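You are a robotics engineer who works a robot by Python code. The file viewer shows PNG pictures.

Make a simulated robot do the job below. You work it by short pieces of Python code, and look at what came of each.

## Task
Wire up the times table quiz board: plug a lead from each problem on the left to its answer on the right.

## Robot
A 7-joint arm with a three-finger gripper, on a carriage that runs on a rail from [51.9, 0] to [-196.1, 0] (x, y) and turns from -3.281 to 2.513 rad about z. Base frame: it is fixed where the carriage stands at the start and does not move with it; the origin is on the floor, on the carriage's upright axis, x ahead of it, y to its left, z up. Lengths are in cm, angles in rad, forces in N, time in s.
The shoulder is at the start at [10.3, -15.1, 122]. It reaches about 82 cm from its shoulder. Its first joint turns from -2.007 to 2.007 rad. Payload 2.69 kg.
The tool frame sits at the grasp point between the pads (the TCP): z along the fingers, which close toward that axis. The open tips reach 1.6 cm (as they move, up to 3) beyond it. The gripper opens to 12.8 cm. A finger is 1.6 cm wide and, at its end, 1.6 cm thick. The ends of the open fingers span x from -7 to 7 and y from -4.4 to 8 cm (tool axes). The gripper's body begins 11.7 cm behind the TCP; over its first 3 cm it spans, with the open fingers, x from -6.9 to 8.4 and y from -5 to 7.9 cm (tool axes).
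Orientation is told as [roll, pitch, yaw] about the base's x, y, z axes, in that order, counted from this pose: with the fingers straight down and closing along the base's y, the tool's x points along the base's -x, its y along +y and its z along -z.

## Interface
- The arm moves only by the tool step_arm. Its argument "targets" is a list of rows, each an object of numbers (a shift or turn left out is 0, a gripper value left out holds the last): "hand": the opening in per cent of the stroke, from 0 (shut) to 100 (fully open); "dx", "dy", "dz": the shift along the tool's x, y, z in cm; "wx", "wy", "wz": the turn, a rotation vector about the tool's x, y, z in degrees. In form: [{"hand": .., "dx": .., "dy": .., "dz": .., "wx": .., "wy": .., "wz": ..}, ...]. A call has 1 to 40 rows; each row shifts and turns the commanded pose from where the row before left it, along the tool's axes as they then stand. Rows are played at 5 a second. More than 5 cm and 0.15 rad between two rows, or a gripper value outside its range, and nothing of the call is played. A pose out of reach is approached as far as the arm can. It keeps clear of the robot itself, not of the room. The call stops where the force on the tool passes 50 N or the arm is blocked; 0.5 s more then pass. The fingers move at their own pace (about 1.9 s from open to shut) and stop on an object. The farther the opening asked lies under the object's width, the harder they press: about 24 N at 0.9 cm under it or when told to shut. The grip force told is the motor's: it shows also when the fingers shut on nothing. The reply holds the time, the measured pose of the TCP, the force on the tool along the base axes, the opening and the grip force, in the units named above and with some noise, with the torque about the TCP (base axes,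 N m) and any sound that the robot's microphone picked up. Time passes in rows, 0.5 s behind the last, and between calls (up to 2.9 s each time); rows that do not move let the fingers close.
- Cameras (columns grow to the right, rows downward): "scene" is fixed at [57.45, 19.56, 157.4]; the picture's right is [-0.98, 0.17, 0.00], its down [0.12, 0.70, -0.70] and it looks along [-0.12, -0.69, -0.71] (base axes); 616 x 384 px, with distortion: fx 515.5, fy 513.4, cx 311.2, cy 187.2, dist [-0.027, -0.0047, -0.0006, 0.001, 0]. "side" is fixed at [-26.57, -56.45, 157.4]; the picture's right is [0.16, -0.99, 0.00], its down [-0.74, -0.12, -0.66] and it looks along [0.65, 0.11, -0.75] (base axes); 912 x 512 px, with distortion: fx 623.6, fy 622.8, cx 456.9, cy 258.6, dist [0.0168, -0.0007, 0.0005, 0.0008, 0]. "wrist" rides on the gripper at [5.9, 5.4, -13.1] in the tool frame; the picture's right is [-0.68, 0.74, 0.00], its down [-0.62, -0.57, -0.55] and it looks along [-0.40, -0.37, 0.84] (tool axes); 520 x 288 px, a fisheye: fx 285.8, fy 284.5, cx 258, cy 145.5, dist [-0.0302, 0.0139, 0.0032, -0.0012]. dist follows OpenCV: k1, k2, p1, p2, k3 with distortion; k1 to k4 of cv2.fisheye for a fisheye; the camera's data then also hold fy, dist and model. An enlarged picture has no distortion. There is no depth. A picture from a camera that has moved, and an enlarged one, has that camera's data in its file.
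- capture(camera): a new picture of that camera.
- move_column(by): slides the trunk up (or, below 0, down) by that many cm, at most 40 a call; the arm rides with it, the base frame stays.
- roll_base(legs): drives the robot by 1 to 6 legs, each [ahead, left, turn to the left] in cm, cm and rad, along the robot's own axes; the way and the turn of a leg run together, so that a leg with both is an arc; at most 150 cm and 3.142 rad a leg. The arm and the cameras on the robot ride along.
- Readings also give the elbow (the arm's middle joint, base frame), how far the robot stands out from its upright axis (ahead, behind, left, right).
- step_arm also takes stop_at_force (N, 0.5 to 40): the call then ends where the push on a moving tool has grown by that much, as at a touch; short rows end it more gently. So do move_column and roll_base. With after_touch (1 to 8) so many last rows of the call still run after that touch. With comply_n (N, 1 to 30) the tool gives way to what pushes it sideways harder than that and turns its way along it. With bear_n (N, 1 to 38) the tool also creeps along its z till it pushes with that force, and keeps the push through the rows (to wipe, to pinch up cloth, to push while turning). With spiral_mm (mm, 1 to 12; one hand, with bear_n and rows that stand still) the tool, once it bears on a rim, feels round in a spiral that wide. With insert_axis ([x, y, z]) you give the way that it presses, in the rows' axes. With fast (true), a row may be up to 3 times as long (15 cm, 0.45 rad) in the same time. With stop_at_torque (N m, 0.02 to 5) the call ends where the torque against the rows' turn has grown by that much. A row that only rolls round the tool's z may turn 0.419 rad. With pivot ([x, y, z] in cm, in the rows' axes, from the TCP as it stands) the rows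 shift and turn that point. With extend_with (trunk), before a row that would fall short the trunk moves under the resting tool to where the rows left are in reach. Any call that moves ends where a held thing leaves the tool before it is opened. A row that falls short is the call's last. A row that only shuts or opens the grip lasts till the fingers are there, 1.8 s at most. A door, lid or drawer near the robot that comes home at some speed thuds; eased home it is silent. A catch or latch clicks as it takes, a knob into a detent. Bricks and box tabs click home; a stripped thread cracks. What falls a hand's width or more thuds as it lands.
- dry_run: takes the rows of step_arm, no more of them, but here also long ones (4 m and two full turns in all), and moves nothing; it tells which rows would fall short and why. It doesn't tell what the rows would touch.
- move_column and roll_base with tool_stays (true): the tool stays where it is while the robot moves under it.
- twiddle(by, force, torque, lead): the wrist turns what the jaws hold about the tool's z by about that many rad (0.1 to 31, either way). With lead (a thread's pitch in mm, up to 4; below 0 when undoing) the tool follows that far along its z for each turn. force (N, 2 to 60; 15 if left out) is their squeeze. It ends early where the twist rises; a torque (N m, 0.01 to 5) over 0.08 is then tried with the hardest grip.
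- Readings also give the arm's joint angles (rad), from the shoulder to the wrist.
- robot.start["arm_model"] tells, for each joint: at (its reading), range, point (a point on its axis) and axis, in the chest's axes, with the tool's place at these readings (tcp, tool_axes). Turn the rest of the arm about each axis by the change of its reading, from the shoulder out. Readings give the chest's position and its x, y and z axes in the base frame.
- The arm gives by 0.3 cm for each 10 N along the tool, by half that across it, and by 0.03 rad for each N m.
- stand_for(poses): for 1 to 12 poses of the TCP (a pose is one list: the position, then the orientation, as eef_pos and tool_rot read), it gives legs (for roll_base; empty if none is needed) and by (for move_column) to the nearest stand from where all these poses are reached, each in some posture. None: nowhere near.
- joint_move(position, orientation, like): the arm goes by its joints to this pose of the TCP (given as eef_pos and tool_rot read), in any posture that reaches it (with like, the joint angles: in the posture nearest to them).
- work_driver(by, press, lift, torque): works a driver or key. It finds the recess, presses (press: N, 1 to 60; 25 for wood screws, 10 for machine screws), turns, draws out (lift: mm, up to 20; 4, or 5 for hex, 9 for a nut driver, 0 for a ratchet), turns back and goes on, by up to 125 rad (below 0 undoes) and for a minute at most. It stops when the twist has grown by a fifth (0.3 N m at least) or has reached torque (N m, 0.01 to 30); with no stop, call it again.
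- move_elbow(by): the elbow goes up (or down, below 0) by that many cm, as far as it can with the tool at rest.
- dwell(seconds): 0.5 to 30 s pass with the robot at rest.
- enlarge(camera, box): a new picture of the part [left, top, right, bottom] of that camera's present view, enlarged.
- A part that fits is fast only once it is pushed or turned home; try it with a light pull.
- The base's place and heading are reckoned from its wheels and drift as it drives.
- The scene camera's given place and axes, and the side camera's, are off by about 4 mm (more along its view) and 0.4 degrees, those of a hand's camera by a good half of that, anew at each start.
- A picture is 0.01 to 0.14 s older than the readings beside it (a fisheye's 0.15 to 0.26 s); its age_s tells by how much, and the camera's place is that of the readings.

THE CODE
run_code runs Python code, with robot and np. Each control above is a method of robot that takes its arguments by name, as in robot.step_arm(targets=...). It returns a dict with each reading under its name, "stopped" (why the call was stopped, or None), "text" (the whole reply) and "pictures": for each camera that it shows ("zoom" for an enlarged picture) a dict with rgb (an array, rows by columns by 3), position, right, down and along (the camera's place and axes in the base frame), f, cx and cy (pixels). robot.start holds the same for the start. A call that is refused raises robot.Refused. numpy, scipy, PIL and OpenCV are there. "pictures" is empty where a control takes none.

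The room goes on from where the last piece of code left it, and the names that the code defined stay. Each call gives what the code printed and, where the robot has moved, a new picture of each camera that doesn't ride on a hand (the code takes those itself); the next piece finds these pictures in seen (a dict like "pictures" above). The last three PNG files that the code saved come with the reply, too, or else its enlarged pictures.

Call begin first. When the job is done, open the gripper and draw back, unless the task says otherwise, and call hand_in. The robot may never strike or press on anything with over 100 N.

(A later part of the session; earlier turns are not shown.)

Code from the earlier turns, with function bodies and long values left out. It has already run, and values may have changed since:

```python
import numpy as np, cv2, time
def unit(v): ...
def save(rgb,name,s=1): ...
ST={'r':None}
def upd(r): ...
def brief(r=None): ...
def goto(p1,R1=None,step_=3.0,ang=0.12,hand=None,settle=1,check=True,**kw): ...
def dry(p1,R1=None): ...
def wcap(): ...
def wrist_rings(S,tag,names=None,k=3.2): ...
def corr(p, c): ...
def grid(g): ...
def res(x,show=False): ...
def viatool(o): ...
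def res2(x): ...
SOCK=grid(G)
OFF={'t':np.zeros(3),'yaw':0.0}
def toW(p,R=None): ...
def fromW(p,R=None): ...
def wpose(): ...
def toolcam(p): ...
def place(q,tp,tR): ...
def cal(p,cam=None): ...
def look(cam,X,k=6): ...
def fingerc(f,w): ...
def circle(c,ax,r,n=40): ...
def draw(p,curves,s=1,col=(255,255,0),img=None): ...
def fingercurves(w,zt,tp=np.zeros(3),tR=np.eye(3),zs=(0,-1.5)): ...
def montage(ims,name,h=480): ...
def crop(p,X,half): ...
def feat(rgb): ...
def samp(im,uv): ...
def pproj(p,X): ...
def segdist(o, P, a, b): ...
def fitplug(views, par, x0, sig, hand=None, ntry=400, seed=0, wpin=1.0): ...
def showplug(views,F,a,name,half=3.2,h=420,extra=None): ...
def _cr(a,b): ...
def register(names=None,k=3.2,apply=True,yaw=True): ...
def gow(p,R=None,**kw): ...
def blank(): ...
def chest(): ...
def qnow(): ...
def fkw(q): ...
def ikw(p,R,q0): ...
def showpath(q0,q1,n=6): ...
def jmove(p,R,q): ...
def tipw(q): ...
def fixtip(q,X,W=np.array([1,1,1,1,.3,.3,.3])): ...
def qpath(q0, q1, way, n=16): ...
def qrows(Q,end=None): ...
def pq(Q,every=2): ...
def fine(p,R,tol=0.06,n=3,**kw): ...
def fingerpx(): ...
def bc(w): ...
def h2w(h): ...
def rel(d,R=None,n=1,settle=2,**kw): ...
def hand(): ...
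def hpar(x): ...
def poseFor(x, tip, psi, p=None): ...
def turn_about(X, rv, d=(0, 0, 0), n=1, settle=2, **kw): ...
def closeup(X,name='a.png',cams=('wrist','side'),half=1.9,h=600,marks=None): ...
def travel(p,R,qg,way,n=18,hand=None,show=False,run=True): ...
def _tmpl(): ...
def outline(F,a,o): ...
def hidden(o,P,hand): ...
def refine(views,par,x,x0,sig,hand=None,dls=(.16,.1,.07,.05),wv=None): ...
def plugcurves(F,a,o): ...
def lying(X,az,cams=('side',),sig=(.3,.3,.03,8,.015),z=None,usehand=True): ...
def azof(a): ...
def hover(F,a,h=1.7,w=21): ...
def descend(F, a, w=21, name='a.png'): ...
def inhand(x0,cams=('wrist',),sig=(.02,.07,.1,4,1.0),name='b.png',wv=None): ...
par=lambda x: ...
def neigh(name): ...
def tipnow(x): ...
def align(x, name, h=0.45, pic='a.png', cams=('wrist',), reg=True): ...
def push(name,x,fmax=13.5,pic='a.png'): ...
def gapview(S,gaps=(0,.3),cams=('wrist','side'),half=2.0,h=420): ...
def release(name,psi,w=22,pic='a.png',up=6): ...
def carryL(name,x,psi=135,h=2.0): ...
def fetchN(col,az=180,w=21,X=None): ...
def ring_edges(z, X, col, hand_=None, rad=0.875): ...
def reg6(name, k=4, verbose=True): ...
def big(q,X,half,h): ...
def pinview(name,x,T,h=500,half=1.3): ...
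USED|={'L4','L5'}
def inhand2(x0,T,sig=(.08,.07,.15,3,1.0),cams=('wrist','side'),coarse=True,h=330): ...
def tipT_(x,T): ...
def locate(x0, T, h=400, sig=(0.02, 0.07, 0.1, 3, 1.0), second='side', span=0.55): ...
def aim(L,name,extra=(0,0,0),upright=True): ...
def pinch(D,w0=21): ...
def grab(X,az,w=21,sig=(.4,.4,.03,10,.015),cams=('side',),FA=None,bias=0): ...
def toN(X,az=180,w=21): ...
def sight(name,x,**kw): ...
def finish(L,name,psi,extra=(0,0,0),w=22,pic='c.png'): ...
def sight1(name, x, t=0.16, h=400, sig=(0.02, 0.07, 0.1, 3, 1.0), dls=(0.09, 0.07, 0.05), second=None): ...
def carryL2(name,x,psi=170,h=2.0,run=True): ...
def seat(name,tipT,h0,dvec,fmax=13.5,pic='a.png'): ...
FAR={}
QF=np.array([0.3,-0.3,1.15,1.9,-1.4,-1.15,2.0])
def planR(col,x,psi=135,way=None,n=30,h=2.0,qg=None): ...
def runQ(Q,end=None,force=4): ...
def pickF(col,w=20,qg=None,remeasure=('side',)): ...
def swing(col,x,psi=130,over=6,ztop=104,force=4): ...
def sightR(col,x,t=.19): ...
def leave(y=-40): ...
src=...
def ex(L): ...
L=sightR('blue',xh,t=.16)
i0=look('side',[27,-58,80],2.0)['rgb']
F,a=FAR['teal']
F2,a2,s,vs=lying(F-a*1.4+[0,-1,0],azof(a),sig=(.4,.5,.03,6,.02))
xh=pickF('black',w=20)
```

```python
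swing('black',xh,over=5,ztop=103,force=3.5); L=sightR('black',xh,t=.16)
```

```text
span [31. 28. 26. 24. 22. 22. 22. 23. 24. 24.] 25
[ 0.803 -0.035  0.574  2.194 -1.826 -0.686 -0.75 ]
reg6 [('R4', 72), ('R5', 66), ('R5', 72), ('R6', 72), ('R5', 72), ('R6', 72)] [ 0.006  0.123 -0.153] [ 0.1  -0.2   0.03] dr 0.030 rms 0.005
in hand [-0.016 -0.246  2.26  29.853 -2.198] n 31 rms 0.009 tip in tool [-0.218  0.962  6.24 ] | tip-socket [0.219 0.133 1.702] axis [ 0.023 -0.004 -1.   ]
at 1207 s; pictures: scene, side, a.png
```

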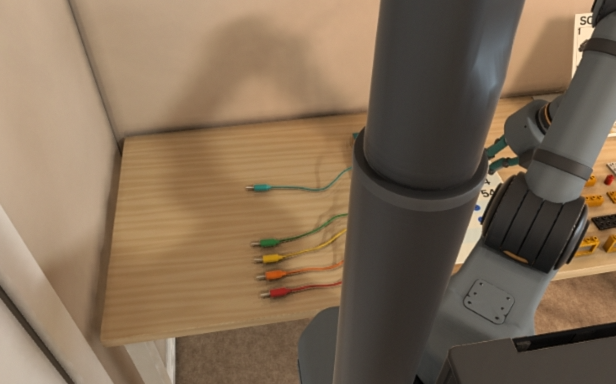

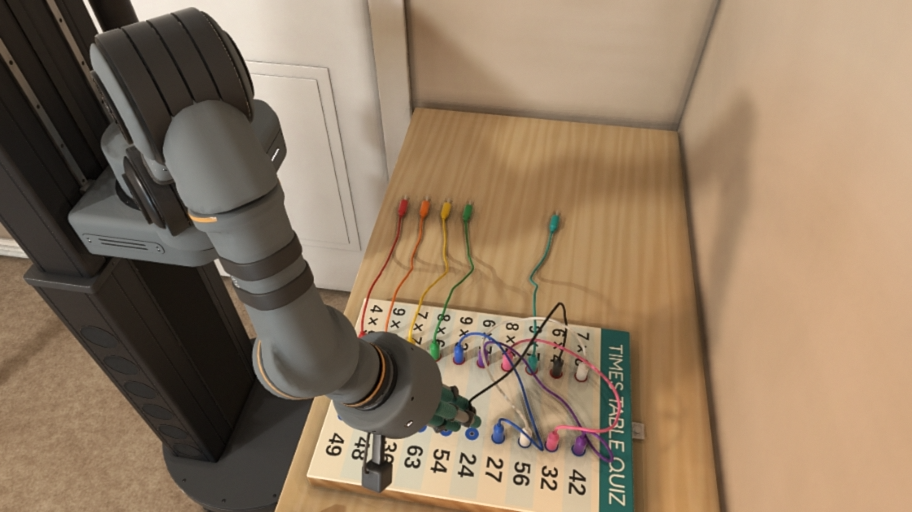

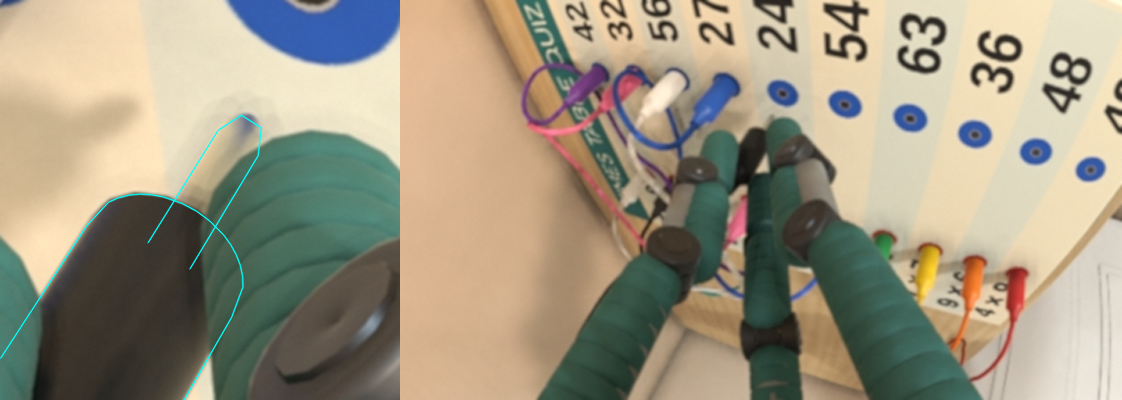

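```python
finish(L,'R4',130,extra=ex(L)*.8); leave()
i0=look('side',[27,-54,80],2.0)['rgb']; save(i0,'a.png')
ph,Rh=hover(*FAR['orange'],h=0); c,h=chest()
for k in ('orange','red'):
    ph,Rh=hover(*FAR[k],h=0); print(k)
    for q0 in ([1.2,-1.5,1.2,2.2,-.7,-1.4,1.6],[-.7,1.5,1.2,2.3,-1.9,-.9,1.5],QF): print('  ',ikw(ph,Rh,q0))
print(qnow())
```

```text
stop at depth 0.04 (0.14 by sight); along sight -0.23; off [0.063 0.016 0.   ]
stop at depth 0.06 (0.18 by sight); along sight -0.28; off [ 0.05  -0.008  0.   ]
stop at depth 0.02 (0.18 by sight); along sight -0.27; off [0.014 0.011 0.   ]
0.65:2.2(-1.4,0.1) 1.19:1.9(-0.8,1.4) 1.10:3.0(-1.0,1.9) 1.25:6.2(0.0,1.8) 1.34:8.7(-0.1,2.2) 1.47:8.1(0.0,1.5) 1.77:8.0(-0.5,3.1) 1.75:14.1(-0.6,3.2)
t 1237.9 pos [9.25, -50.25, 83.38] rot [-0.526, 0.045, 0.68] F [-0.6, 3.19, 14.07] w 1.67 g 24.6 stop None
t 1244.7 pos [6.51, -47.24, 90.62] rot [-0.519, 0.045, 0.678] F [0.18, -0.18, 0.09] w 2.86 g 0.1 stop None
register 3 rings; shift [0.063 0.121 0.031] yaw -0.0000 rms 0.002
orange
   (array([ 1.131, -1.432,  1.228,  2.151, -0.816, -1.365,  1.706]), np.float64(4.582453667183739e-05))
   (array([-0.656,  1.35 ,  1.232,  2.196, -1.875, -1.058,  1.586]), np.float64(6.57931439940105e-05))
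   (array([ 0.379, -0.341,  1.332,  2.475, -0.929, -1.352,  1.21 ]), np.float64(1.64462799195612e-06))
red
   (array([ 1.198, -1.537,  1.242,  2.256, -0.717, -1.435,  1.617]), np.float64(5.457799127113236e-05))
   (array([-0.671,  1.488,  1.248,  2.283, -1.98 , -0.945,  1.474]), np.float64(2.0153095259558954e-05))
   (array([ 0.603, -0.742,  1.38 ,  2.536, -0.71 , -1.531,  1.207]), np.float64(3.789241433002111e-05))
[ 0.976  0.017  0.141  2.274 -2.166 -1.025 -0.346]
at 1249 s; pictures: scene, side, c.png, a.png
```

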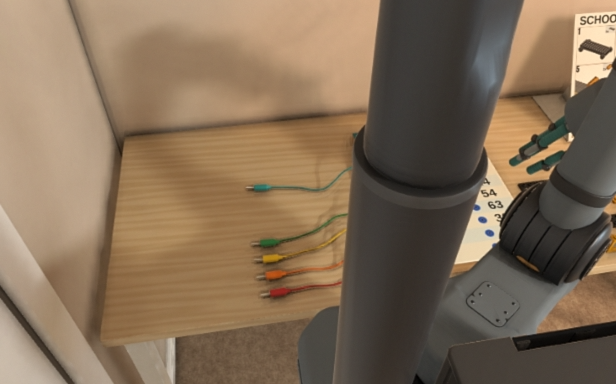

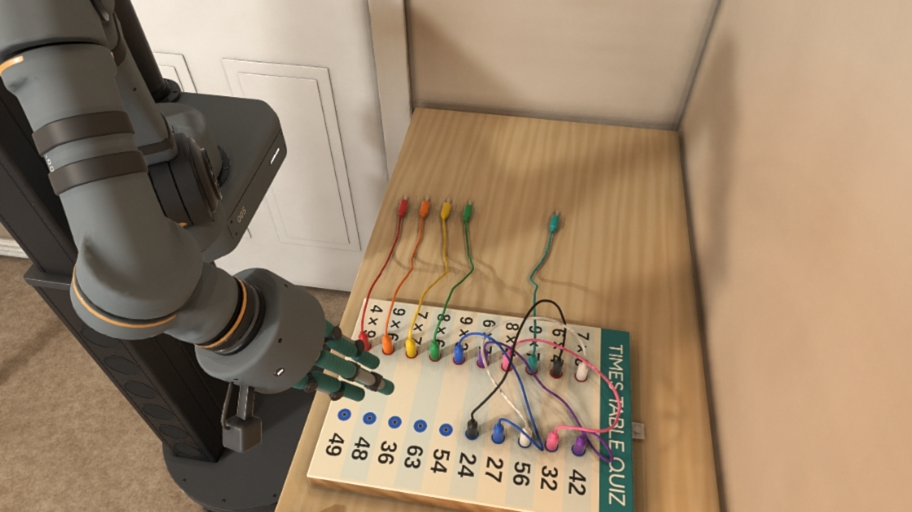

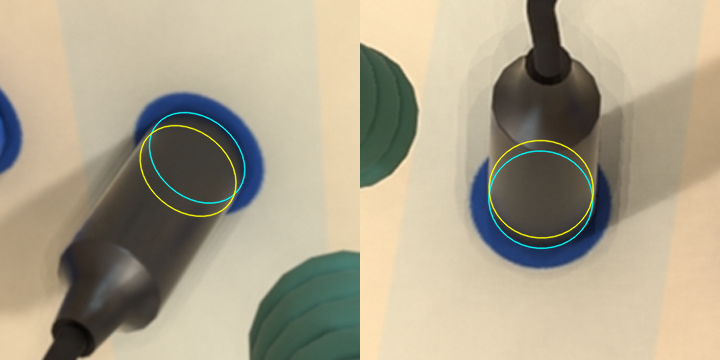

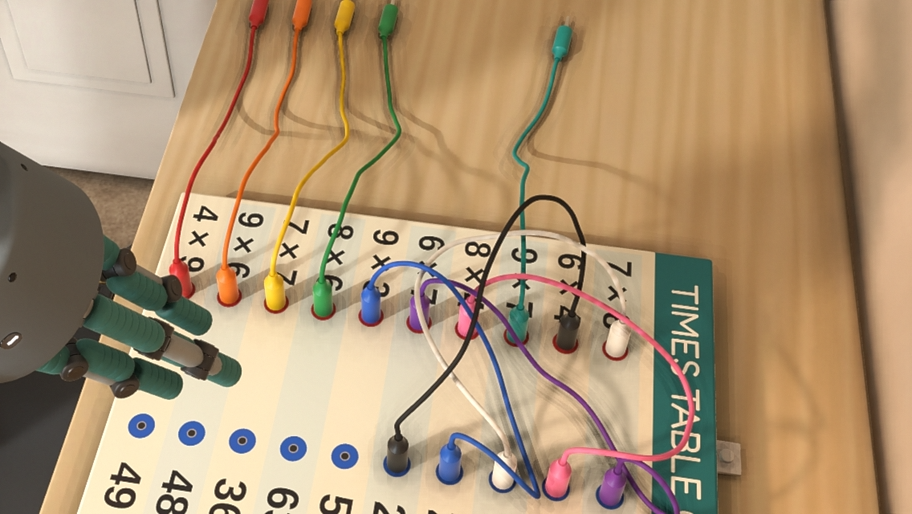

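```python
upd(robot.roll_base(legs=[[0,12.5,0]],tool_stays=True)); brief(); print(ST['r']['robot x, y, heading'],qnow())
register([k for k in SOCK if k[0]=='R' and k not in USED],k=3.5,yaw=False); print(OFF)
QF=np.array([0.0,1.0,1.2,2.1,-1.9,-.9,1.6])
for k in ('orange','red','teal'):
    ph,Rh=hover(*FAR[k],h=0); print(k,ikw(ph,Rh,QF))
for k in ('R5','R9'):
    p,R=poseFor(xh,SOCK[k],130); print(k,ikw(p,R,[.5,.8,.7,1.8,-2.3,-1.1,-.5]))
QR_=np.array([.6,.5,.7,1.8,-2.3,-1.1,-.5])
xh=pickF('orange',w=20); print(qnow())
```

```text
t 1252.3 pos [6.16, -39.8, 97.66] rot [-0.519, 0.043, 0.676] F [0.3, -0.8, 0.0] w 2.86 g 0.1 stop None
[45.69, 0.27, -1.581] [ 1.082  0.051  0.459  1.761 -2.199 -1.293 -0.216]
register 5 rings; shift [ 0.159 -0.087  0.002] yaw 0.0000 rms 0.004
{'t': array([ 0.164, -0.109,  0.078]), 'yaw': np.float64(0.0016624553777882098)}
orange (array([-0.012,  0.883,  1.229,  2.195, -2.087, -1.015,  1.617]), np.float64(1.550727279312324e-05))
red (array([ 0.018,  0.977,  1.246,  2.284, -2.212, -0.887,  1.526]), np.float64(9.602355947519275e-06))
teal (array([ 0.07 ,  0.368,  1.358,  1.349, -1.681, -1.528,  2.434]), np.float64(6.522330597223452e-06))
R5 (array([ 0.478,  0.698,  0.848,  1.643, -2.178, -1.067, -0.507]), np.float64(2.5595823889381983e-06))
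R9 (array([ 0.569,  0.937,  0.753,  1.877, -2.279, -1.06 , -0.797]), np.float64(4.769976612467789e-06))
lying ('side',) [ 55.348 -36.647  76.777] az 1.9 pitch 0.005 score 0.45 n 62 rms 0.007
moved [-0.015 -0.008 -0.008]
lying ('wrist',) [ 55.373 -37.007  76.771] az 1.0 pitch 0.000 score 0.68 n 43 rms 0.007
corr [ 0.022 -0.339  0.   ] height 1.86
touch: finger centre over table 1.05 [-0.31, -0.13, 0.56]
lying ('wrist',) [ 55.476 -36.901  76.913] az 0.9 pitch 0.000 score 0.66 n 51 rms 0.007
off: along -0.10 across -0.02
t 1275.6 pos [51.18, -36.97, 80.96] rot [1.082, 0.0, -1.538] F [0.31, -0.05, -0.29] w 1.61 g 23.5 stop None
lifted [ 0.003 -0.31   2.166 29.856 -0.83 ] n 33 rms 0.011
[ 0.131  0.665  1.107  2.346 -1.983 -1.012  1.569]
at 1276 s; pictures: scene, side, b.png
```

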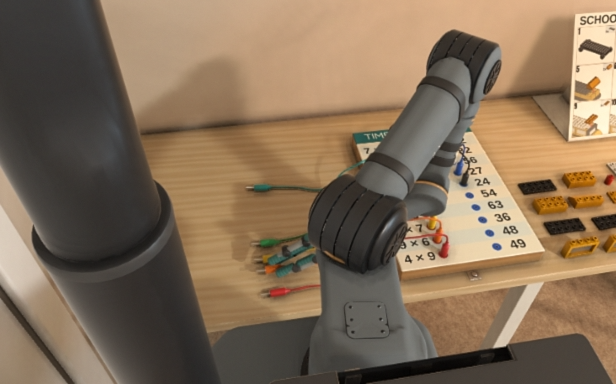

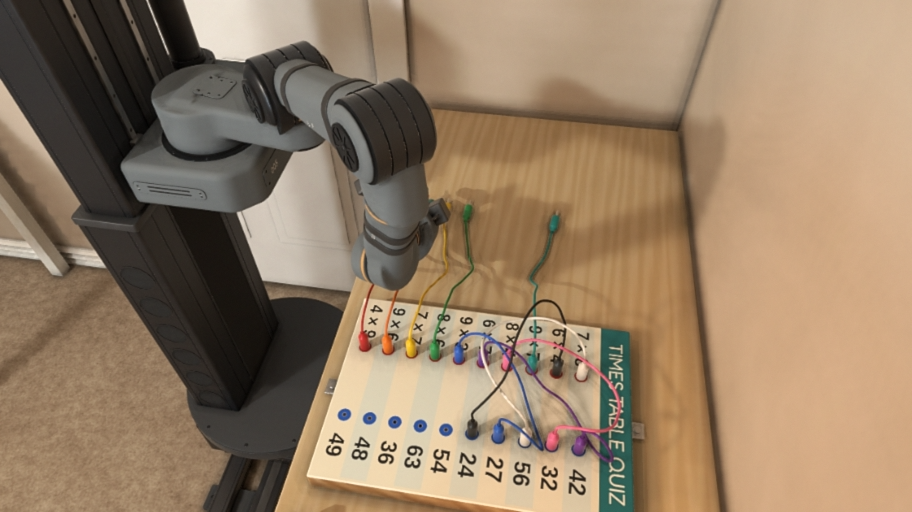

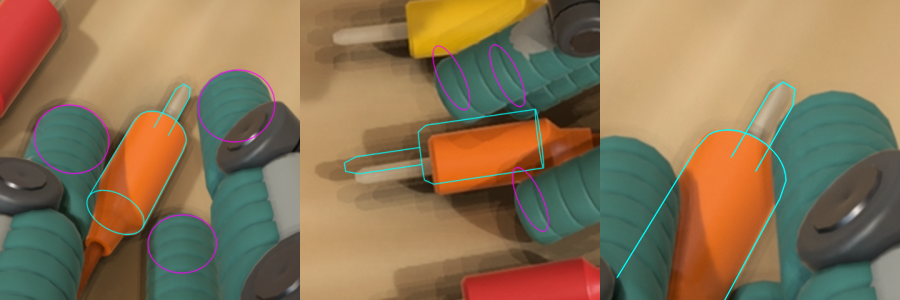

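```python
swing('orange',xh,over=5,ztop=103,force=3.5); L=sightR('orange',xh,t=.16)
```

```text
span [31. 28. 26. 24. 23. 22. 22. 23. 24. 24.] 25
[ 0.394  0.796  0.796  1.552 -2.217 -1.225 -0.351]
reg6 [('R5', 72), ('R6', 62), ('R6', 72), ('R7', 72), ('R6', 72), ('R7', 72)] [-0.279  0.021 -0.114] [ 0.04 -0.25 -0.02] dr 0.029 rms 0.005
in hand [ 0.004 -0.329  2.16  30.133 -0.716] n 33 rms 0.009 tip in tool [-0.091  0.858  6.189] | tip-socket [-0.043 -0.021  1.991] axis [ 0. -0. -1.]
at 1311 s; pictures: scene, side, a.png
```

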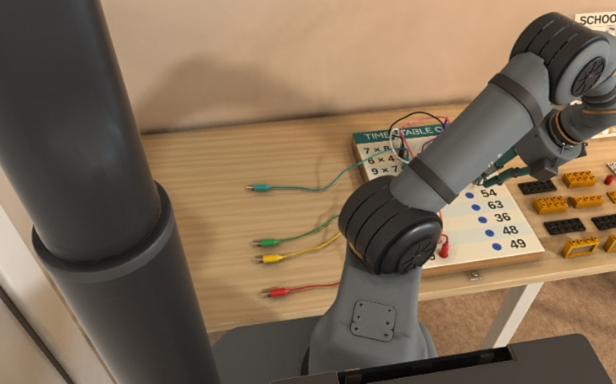

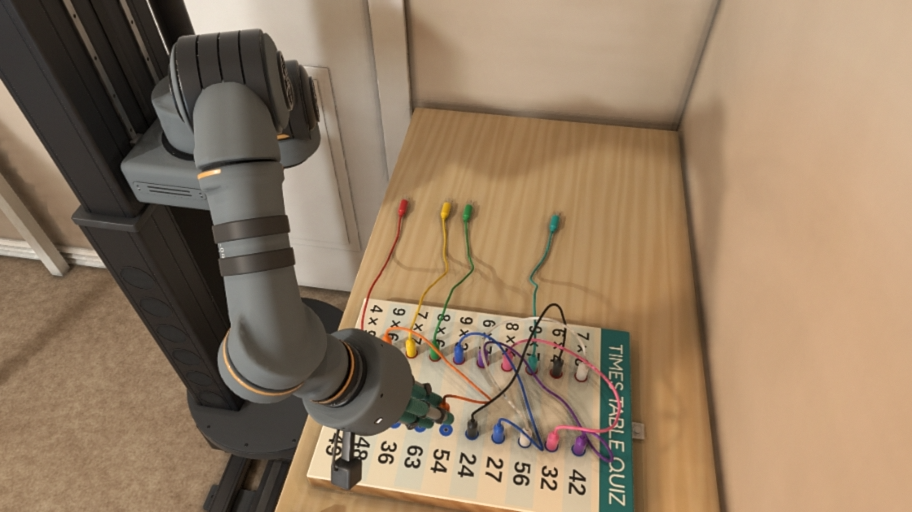

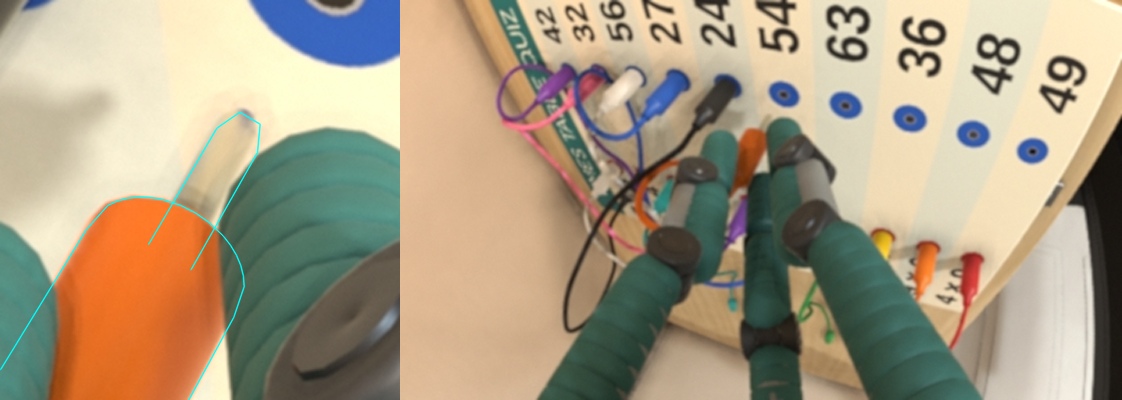

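```python
finish(L,'R5',130,extra=ex(L)); leave(-38)
zs_=look('side',[24,-58,86],3); zc=look('scene',[24,-58,86],3.5)
save(zs_['rgb'],'a.png'); save(zc['rgb'],'b.png',1.4)
```

```text
0.42:1.8(0.6,-0.2) 0.60:4.3(0.2,1.6) 0.83:2.5(0.2,0.2) 0.92:2.3(0.2,1.8) 1.14:4.9(0.7,2.5) 1.25:8.0(0.7,1.7) 1.30:10.1(1.1,1.7) 1.61:7.8(1.2,1.5) 1.70:9.2(1.1,1.2) 1.70:13.9(1.5,1.6)
t 1332.8 pos [8.92, -46.61, 83.28] rot [-0.536, 0.018, 0.692] F [1.48, 1.55, 13.88] w 1.61 g 24.1 stop None
t 1339.5 pos [6.18, -43.6, 90.48] rot [-0.53, 0.015, 0.692] F [-0.01, -0.11, 0.3] w 2.85 g 0.1 stop None
register 3 rings; shift [-0.195  0.144 -0.088] yaw -0.0000 rms 0.003
at 1344 s; pictures: scene, side, c.png, a.png, b.png
```

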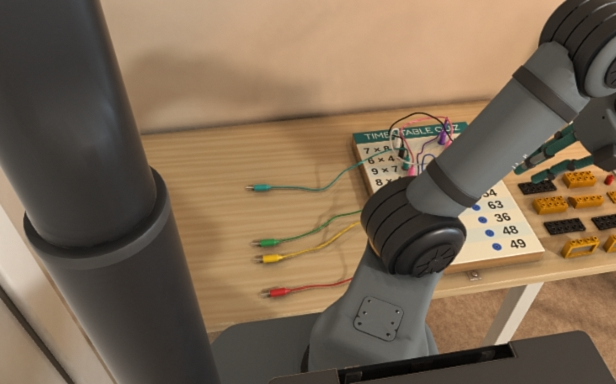

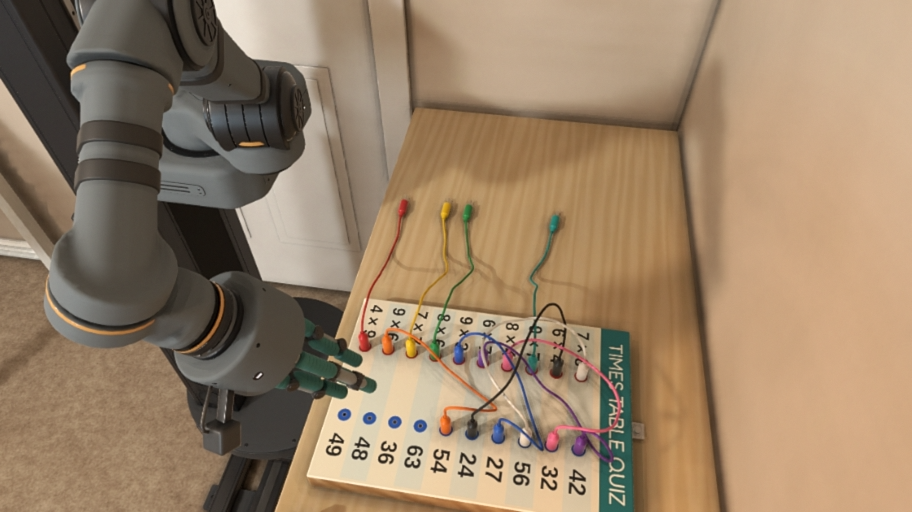

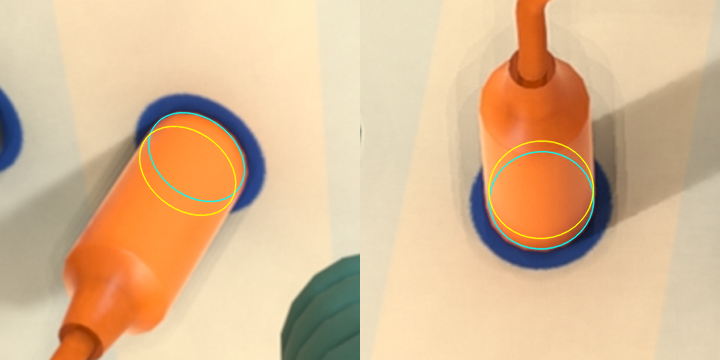

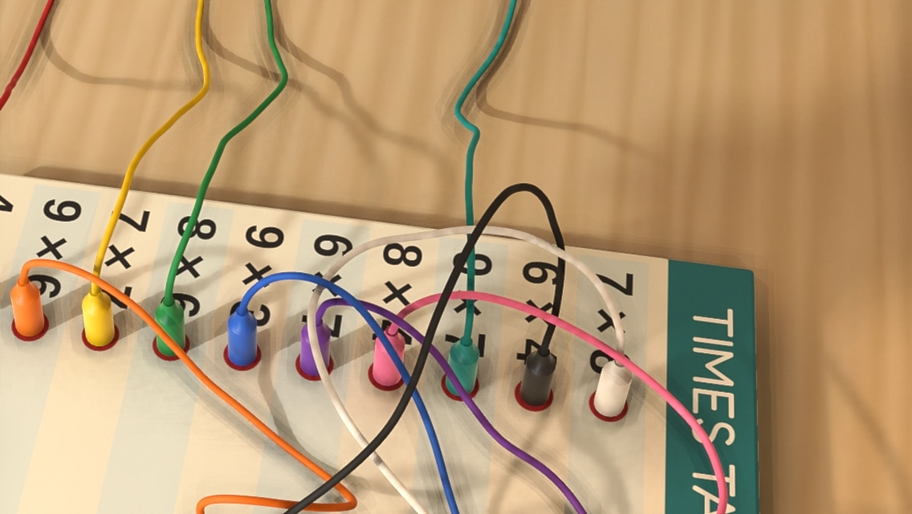

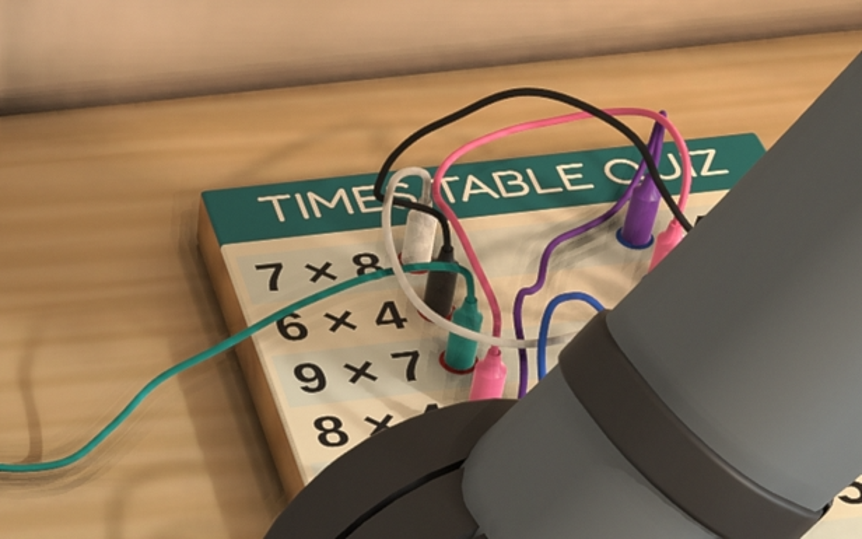

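```python
_s=open('lib26.py').read(); _s=_s[_s.index('def pickF'):_s.index('def swing')].replace("max(97,t[2])],[40,(t[1]+3*F[1])/4,97]]","max(100,t[2])],[30,(t[1]+F[1])/2,101],[45,F[1],98]]").replace("h=8,w=w","h=10,w=w")
open('lib28.py','w').write(_s); exec(_s)
xh=pickF('teal',w=21,qg=[0.07,0.368,1.2,1.5,-1.68,-1.5,2.43]); print(qnow())
```

```text
lying ('side',) [ 55.398 -60.62   76.776] az -6.5 pitch 0.003 score 0.35 n 57 rms 0.006
moved [ 0.042  0.094 -0.01 ]
lying ('wrist',) [ 55.025 -60.701  76.769] az -6.4 pitch -0.000 score 0.53 n 40 rms 0.005
corr [-0.34  -0.021  0.   ] height 1.71
touch: finger centre over table 0.84 [-0.41, -0.02, 0.25]
lying ('wrist',) [ 55.151 -60.646  76.703] az -6.9 pitch 0.000 score 0.40 n 53 rms 0.008
off: along -0.02 across -0.06
t 1368.8 pos [50.96, -60.43, 80.79] rot [1.08, -0.002, -1.684] F [-0.32, 0.33, -0.15] w 1.63 g 23.7 stop None
lifted [-0.    -0.283  2.283 29.448 -0.399] n 34 rms 0.008
[ 0.185  0.227  1.257  1.538 -1.611 -1.433  2.334]
at 1369 s; pictures: scene, side, b.png
```

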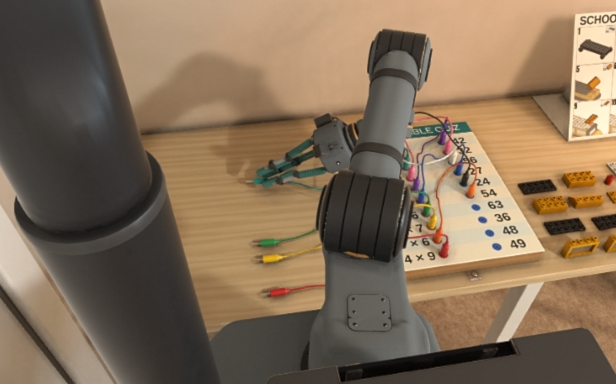

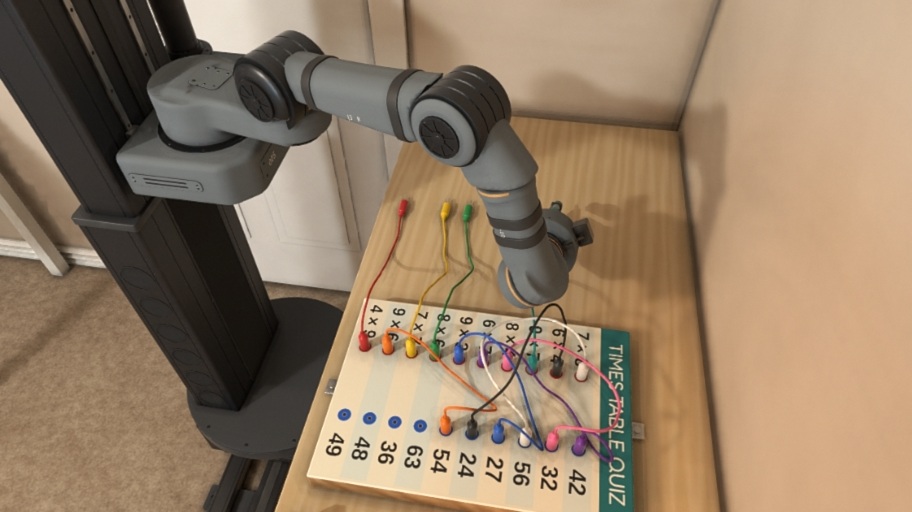

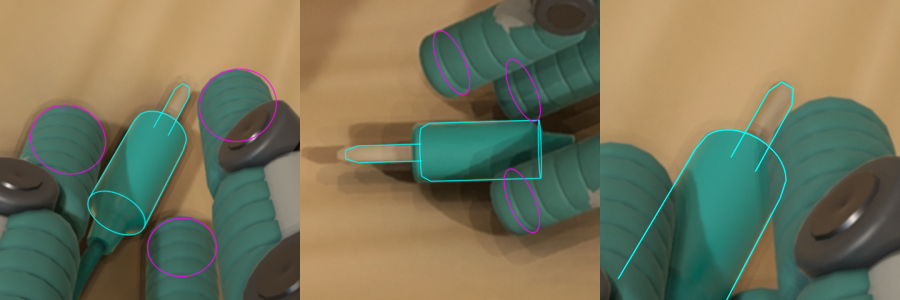

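```python
swing('teal',xh,over=1,ztop=102.5,force=3); L=sightR('teal',xh,t=.16)
```

```text
span [30. 28. 26. 24. 22. 21. 21. 23. 24. 24.] 23
[ 0.503  0.726  0.771  1.696 -2.236 -1.121 -0.483]
reg6 [('R6', 72), ('R7', 57), ('R7', 72), ('R8', 72), ('R7', 72), ('R8', 72)] [-0.109  0.005  0.027] [-0.34 -0.09 -0.22] dr 0.026 rms 0.004
in hand [ 0.    -0.305  2.28  29.808 -0.581] n 34 rms 0.010 tip in tool [-0.087  0.919  6.291] | tip-socket [ 0.032 -0.103  1.776] axis [-0.004  0.001 -1.   ]
at 1403 s; pictures: scene, side, a.png
```

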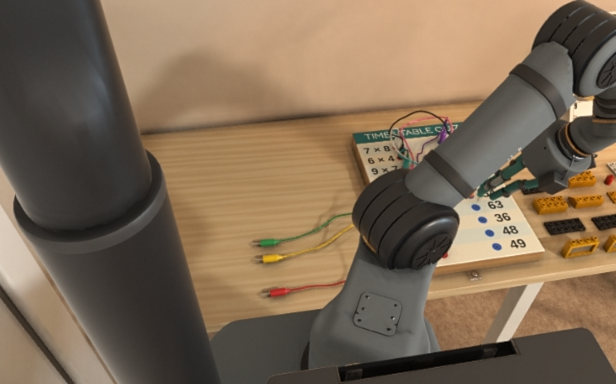

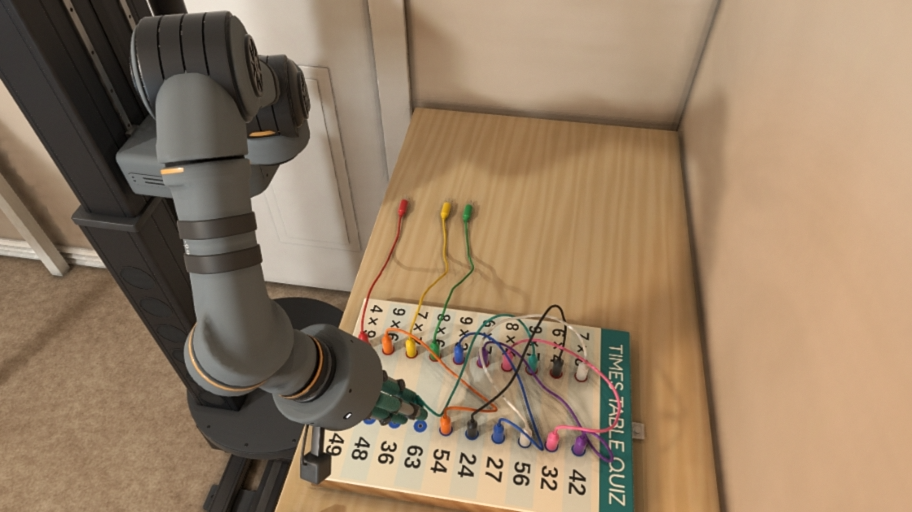

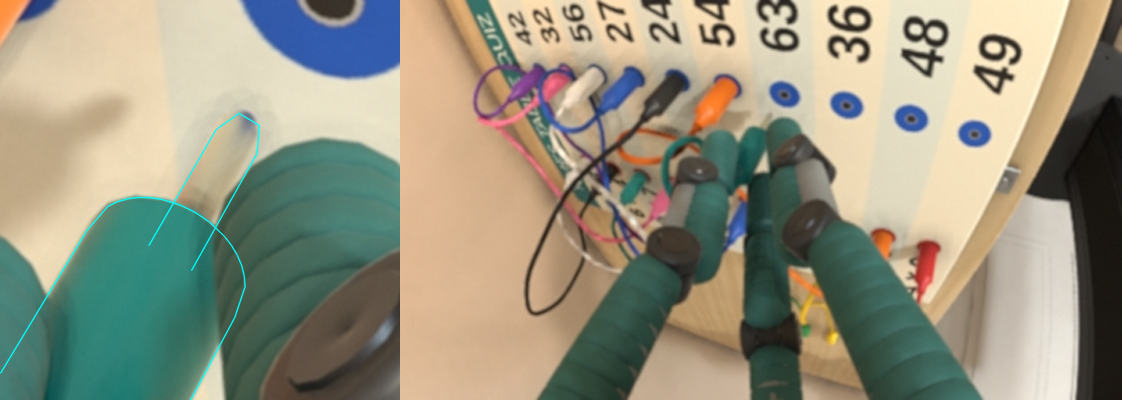

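```python
finish(L,'R6',130,extra=ex(L)+[0,.025,0]); leave(-38)
save(look('side',[27,-50,80],2.0)['rgb'],'a.png')
xh=pickF('red',w=21,qg=[0.0,1.0,1.1,2.3,-2.2,-.9,1.55]); print(qnow())
```

```text
0.60:1.9(-0.3,-0.8) 0.67:3.3(-0.3,-0.5) 0.93:2.7(0.1,-1.1) 1.14:3.4(0.1,-0.8) 1.25:6.5(-1.0,-0.6) 1.33:8.9(-0.9,-0.9) 1.41:11.5(0.3,-1.2) 1.74:8.4(-0.8,-0.5) 1.83:11.0(-0.1,-1.2) 1.83:15.8(0.1,-1.4)
t 1424.2 pos [9.01, -43.17, 83.39] rot [-0.522, 0.008, 0.694] F [0.09, -1.4, 15.8] w 1.63 g 24.3 stop None
t 1430.9 pos [6.27, -40.09, 90.59] rot [-0.517, 0.007, 0.695] F [-0.06, 0.32, 0.12] w 2.85 g 0.1 stop None
register 3 rings; shift [-0.016 -0.071  0.071] yaw -0.0000 rms 0.004
lying ('side',) [ 54.988 -32.641  76.781] az 2.5 pitch 0.009 score 0.41 n 63 rms 0.007
moved [-0.014  0.006 -0.012]
lying ('wrist',) [ 54.838 -32.844  76.77 ] az 1.5 pitch 0.000 score 0.66 n 45 rms 0.011
corr [-0.084 -0.197  0.   ] height 1.81
touch: finger centre over table 0.88 [0.28, -0.15, 0.1]
lying ('wrist',) [ 54.806 -32.854  76.746] az 1.2 pitch 0.001 score 0.54 n 53 rms 0.011
off: along -0.08 across 0.07
t 1459.0 pos [50.88, -33.03, 80.87] rot [1.082, 0.0, -1.528] F [0.1, -0.03, 0.08] w 1.63 g 23.7 stop None
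lifted [-0.007 -0.263  2.184 30.084 -1.02 ] n 31 rms 0.008
[-0.105  1.127  1.121  2.297 -2.283 -0.99   1.66 ]
at 1459 s; pictures: scene, side, c.png, a.png, b.png
```

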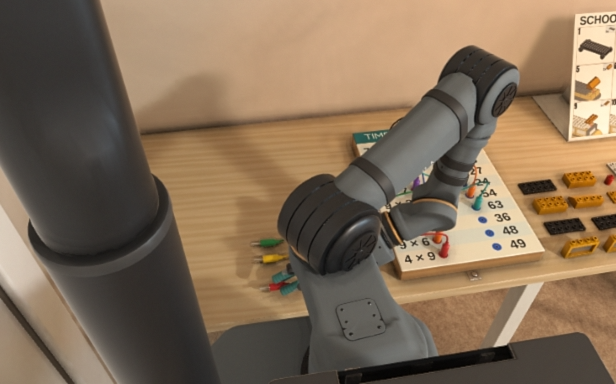

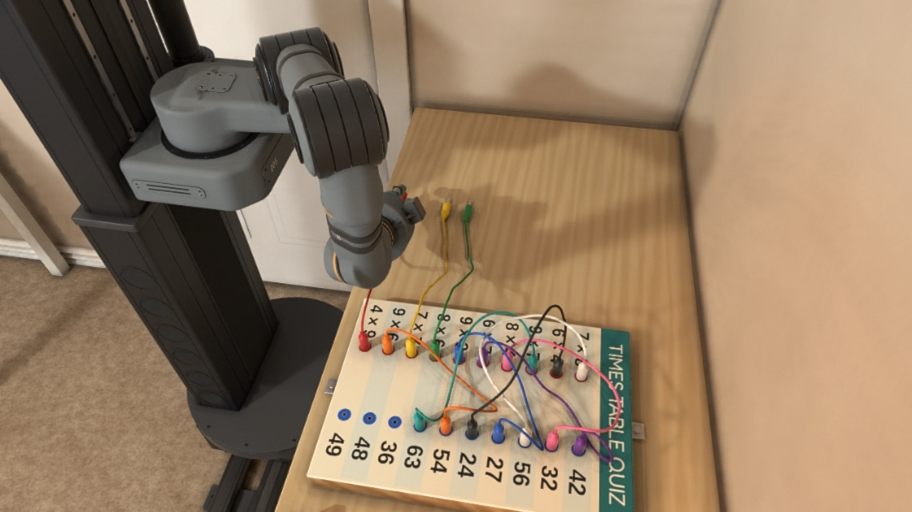

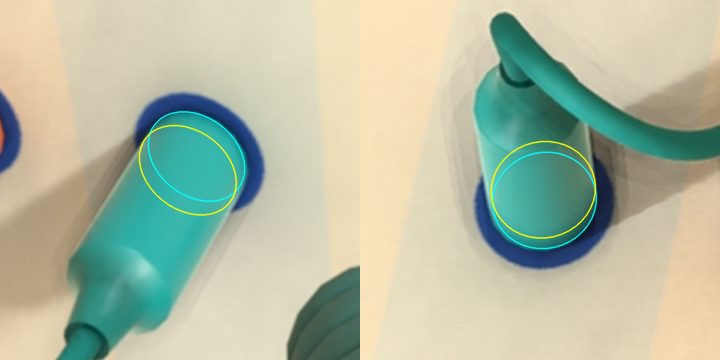

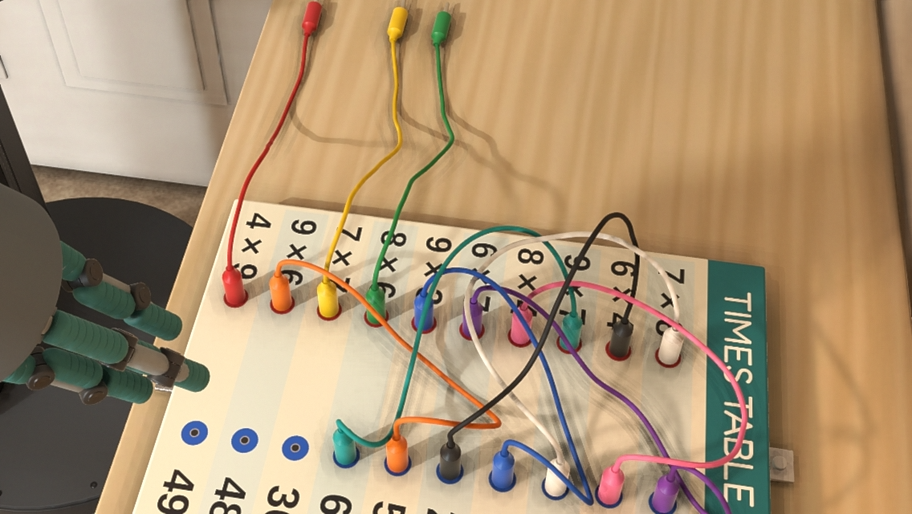

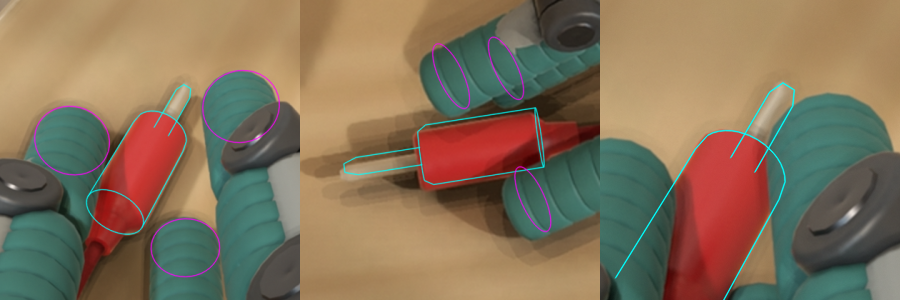

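```python
_s=open('lib26.py').read(); _s=_s[_s.index('def swing'):_s.index('def sightR')].replace("    Q=qpath(qnow(),q1,way,28)","    way=[[w[0],min(w[1],ym),w[2]] for w,ym in zip(way,(-36,-41,-42,-42,-41))]\n    Q=qpath(qnow(),q1,way,28)").replace("y(.85),ztop-9.","min(y(.85),-39),ztop-9.")
open('lib29.py','w').write(_s); exec(_s)
swing('red',xh,over=4,ztop=103,force=3.5); L=sightR('red',xh,t=.16)
```

```text
span [30. 28. 26. 25. 25. 24. 23. 24. 24. 23.] 23
[ 0.202  1.183  0.833  1.515 -2.257 -1.319 -0.452]
reg6 [('R7', 72), ('R8', 58), ('R8', 72), ('R9', 72), ('R8', 72), ('R9', 72)] [ 0.052  0.028 -0.039] [-0.03 -0.29 -0.12] dr 0.031 rms 0.004
in hand [-0.007 -0.274  2.187 29.969 -0.875] n 31 rms 0.008 tip in tool [-0.113  0.908  6.189] | tip-socket [ 0.109 -0.133  1.707] axis [ 0.009 -0.001 -1.   ]
at 1494 s; pictures: scene, side, a.png
```

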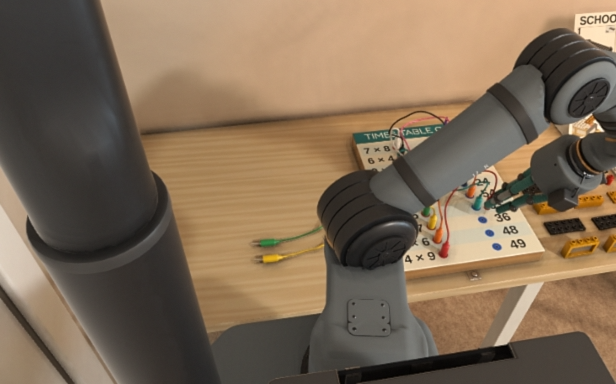

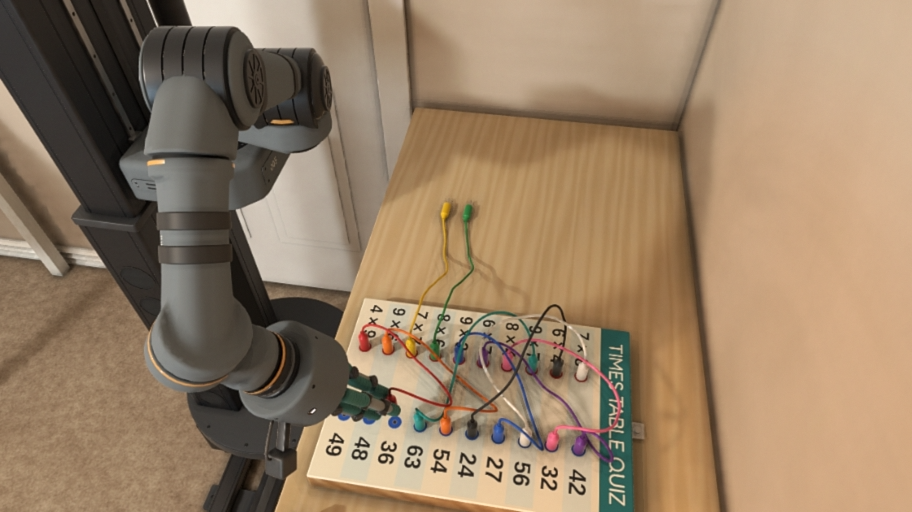

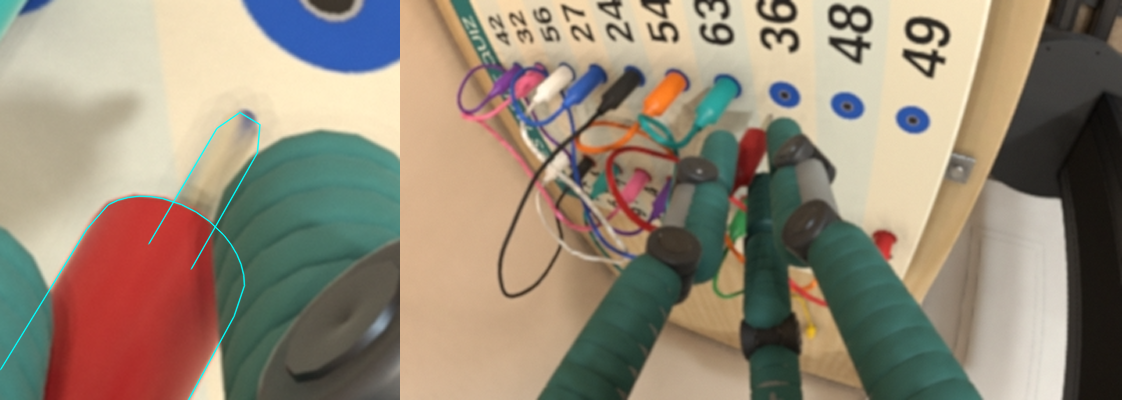

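```python
finish(L,'R7',130,extra=ex(L)+[0,.01,0]); leave(-38)
xh=pickF('green',w=20,qg=[0.0,.7,1.1,2.1,-1.9,-1.1,1.8]); print(qnow())
swing('green',xh,over=4,ztop=103,force=3.5); L=sightR('green',xh,t=.16)
```

```text
0.50:2.0(-0.0,-0.2) 0.49:3.2(-0.2,-0.6) 0.89:1.2(-0.4,-0.7) 0.98:2.7(0.0,-0.7) 1.20:7.4(0.3,0.0) 1.20:9.2(0.7,0.9) 1.35:11.2(1.1,0.2) 1.53:8.4(-0.0,-0.2) 1.79:9.6(0.8,-0.9) 1.80:15.0(1.2,0.2)
t 1515.7 pos [8.91, -39.69, 83.22] rot [-0.536, 0.017, 0.694] F [1.23, 0.22, 15.03] w 1.63 g 24.2 stop None
t 1522.8 pos [6.34, -36.57, 90.51] rot [-0.529, 0.014, 0.695] F [-0.05, -0.5, 0.27] w 2.85 g 0.1 stop None
register 2 rings; shift [-0.054 -0.052 -0.036] yaw -0.0000 rms 0.002
lying ('side',) [ 55.601 -44.682  76.772] az -1.7 pitch 0.002 score 0.36 n 57 rms 0.005
moved [-0.012 -0.002 -0.02 ]
lying ('wrist',) [ 55.519 -45.035  76.77 ] az -2.2 pitch -0.000 score 0.54 n 43 rms 0.008
corr [-0.03  -0.232  0.   ] height 1.89
touch: finger centre over table 0.91 [0.34, -0.4, 0.56]
lying ('wrist',) [ 55.3   -44.842  76.772] az -2.5 pitch -0.000 score 0.36 n 49 rms 0.006
off: along -0.06 across 0.07
t 1550.1 pos [51.37, -44.83, 80.94] rot [1.083, -0.002, -1.593] F [0.02, -0.43, 0.29] w 1.74 g 23.8 stop None
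lifted [-0.014 -0.24   2.192 29.726 -0.977] n 34 rms 0.008
[-0.119  0.85   1.162  2.007 -1.927 -1.253  1.892]
span [31. 28. 26. 24. 23. 22. 22. 23. 23. 23.] 23
[ 0.182  1.288  0.848  1.531 -2.295 -1.312 -0.527]
reg6 [('R8', 72), ('R9', 59), ('R9', 72)] [-0.018  0.045 -0.   ] [-0.08 -0.32  0.02] dr 0.029 rms 0.005
in hand [-0.015 -0.245  2.185 29.851 -0.533] n 35 rms 0.009 tip in tool [-0.098  0.926  6.177] | tip-socket [-0.04   0.145  1.788] axis [ 0.001  0.001 -1.   ]
at 1583 s; pictures: scene, side, c.png, b.png, a.png
```

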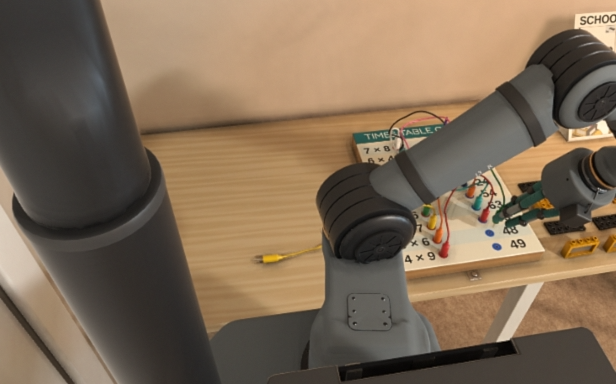

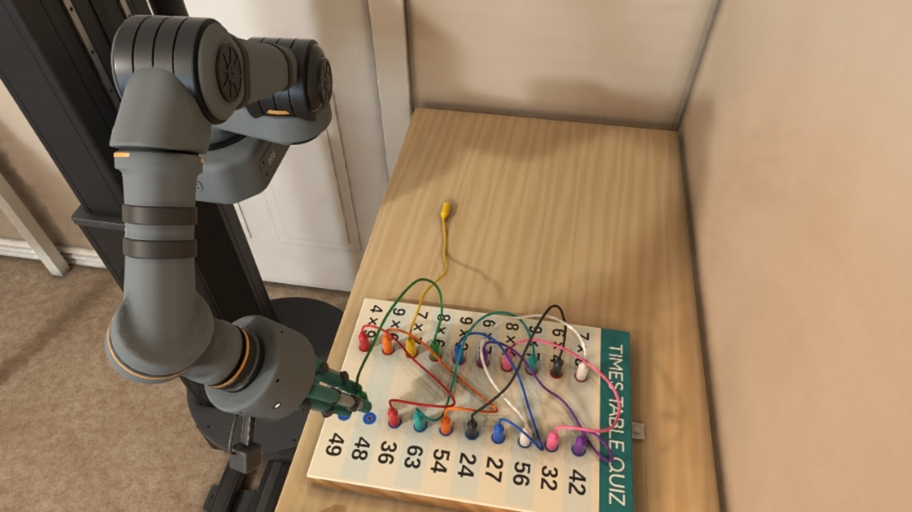

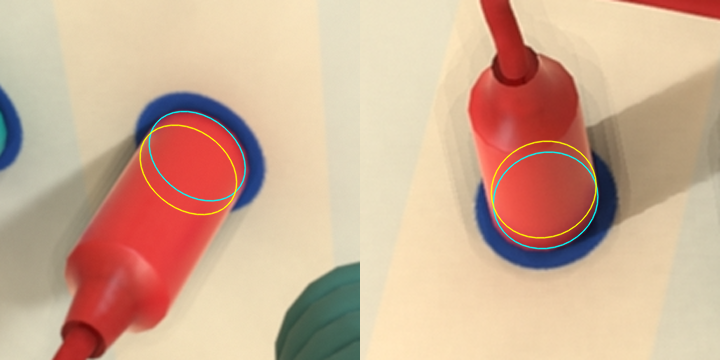

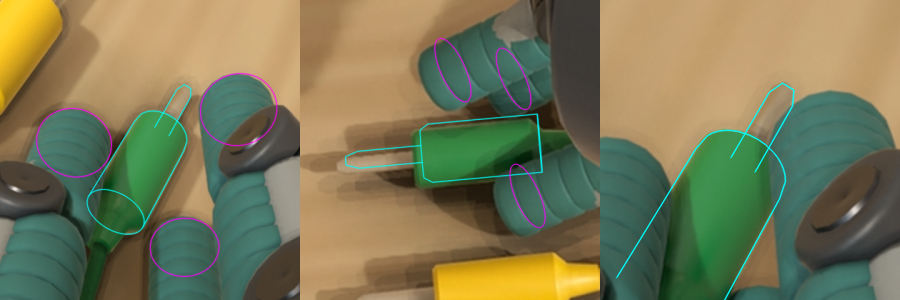

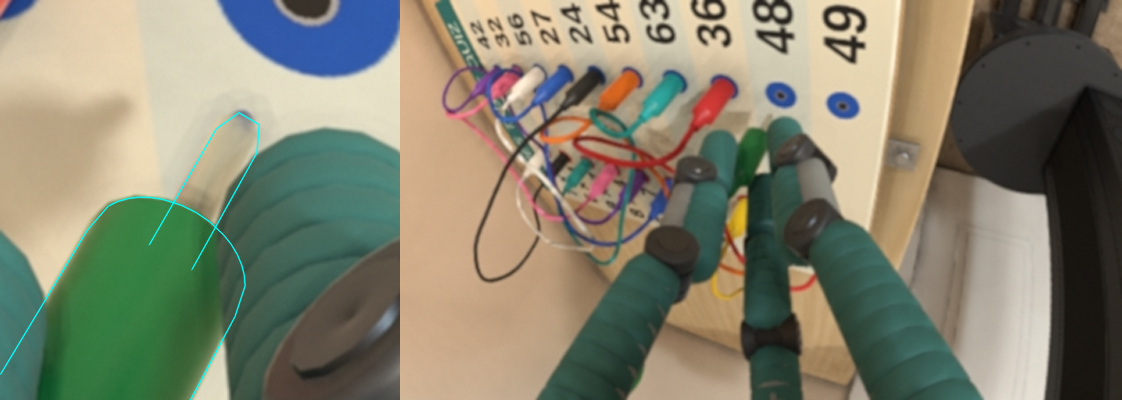

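```python
finish(L,'R8',130,extra=ex(L)+[0,.01,0]); leave(-38)
zs_=look('side',[24,-42,86],2.6); zc=look('scene',[24,-42,86],3)
save(zs_['rgb'],'a.png'); save(wcap()['rgb'],'w.png',1.5)
```

```text
0.49:1.3(-0.2,-0.3) 0.64:3.5(-0.5,0.2) 0.82:2.4(0.3,-0.5) 1.16:2.5(-0.7,-0.7) 1.19:5.2(-0.0,-0.6) 1.36:7.7(-1.2,-0.6) 1.54:10.4(-0.3,-0.3) 1.72:7.8(0.2,0.1) 1.80:11.1(0.2,0.2) 1.82:15.8(-1.0,0.1)
t 1604.6 pos [8.96, -36.3, 83.26] rot [-0.527, 0.016, 0.691] F [-0.98, 0.09, 15.84] w 1.74 g 24.8 stop None
t 1611.2 pos [6.3, -33.21, 90.55] rot [-0.522, 0.013, 0.691] F [0.15, 0.1, -0.13] w 2.86 g 0.0 stop None
register 1 rings; shift [ 0.004  0.124 -0.035] yaw 0.0000 rms 0.000
at 1615 s; pictures: scene, side, c.png, a.png, w.png
```

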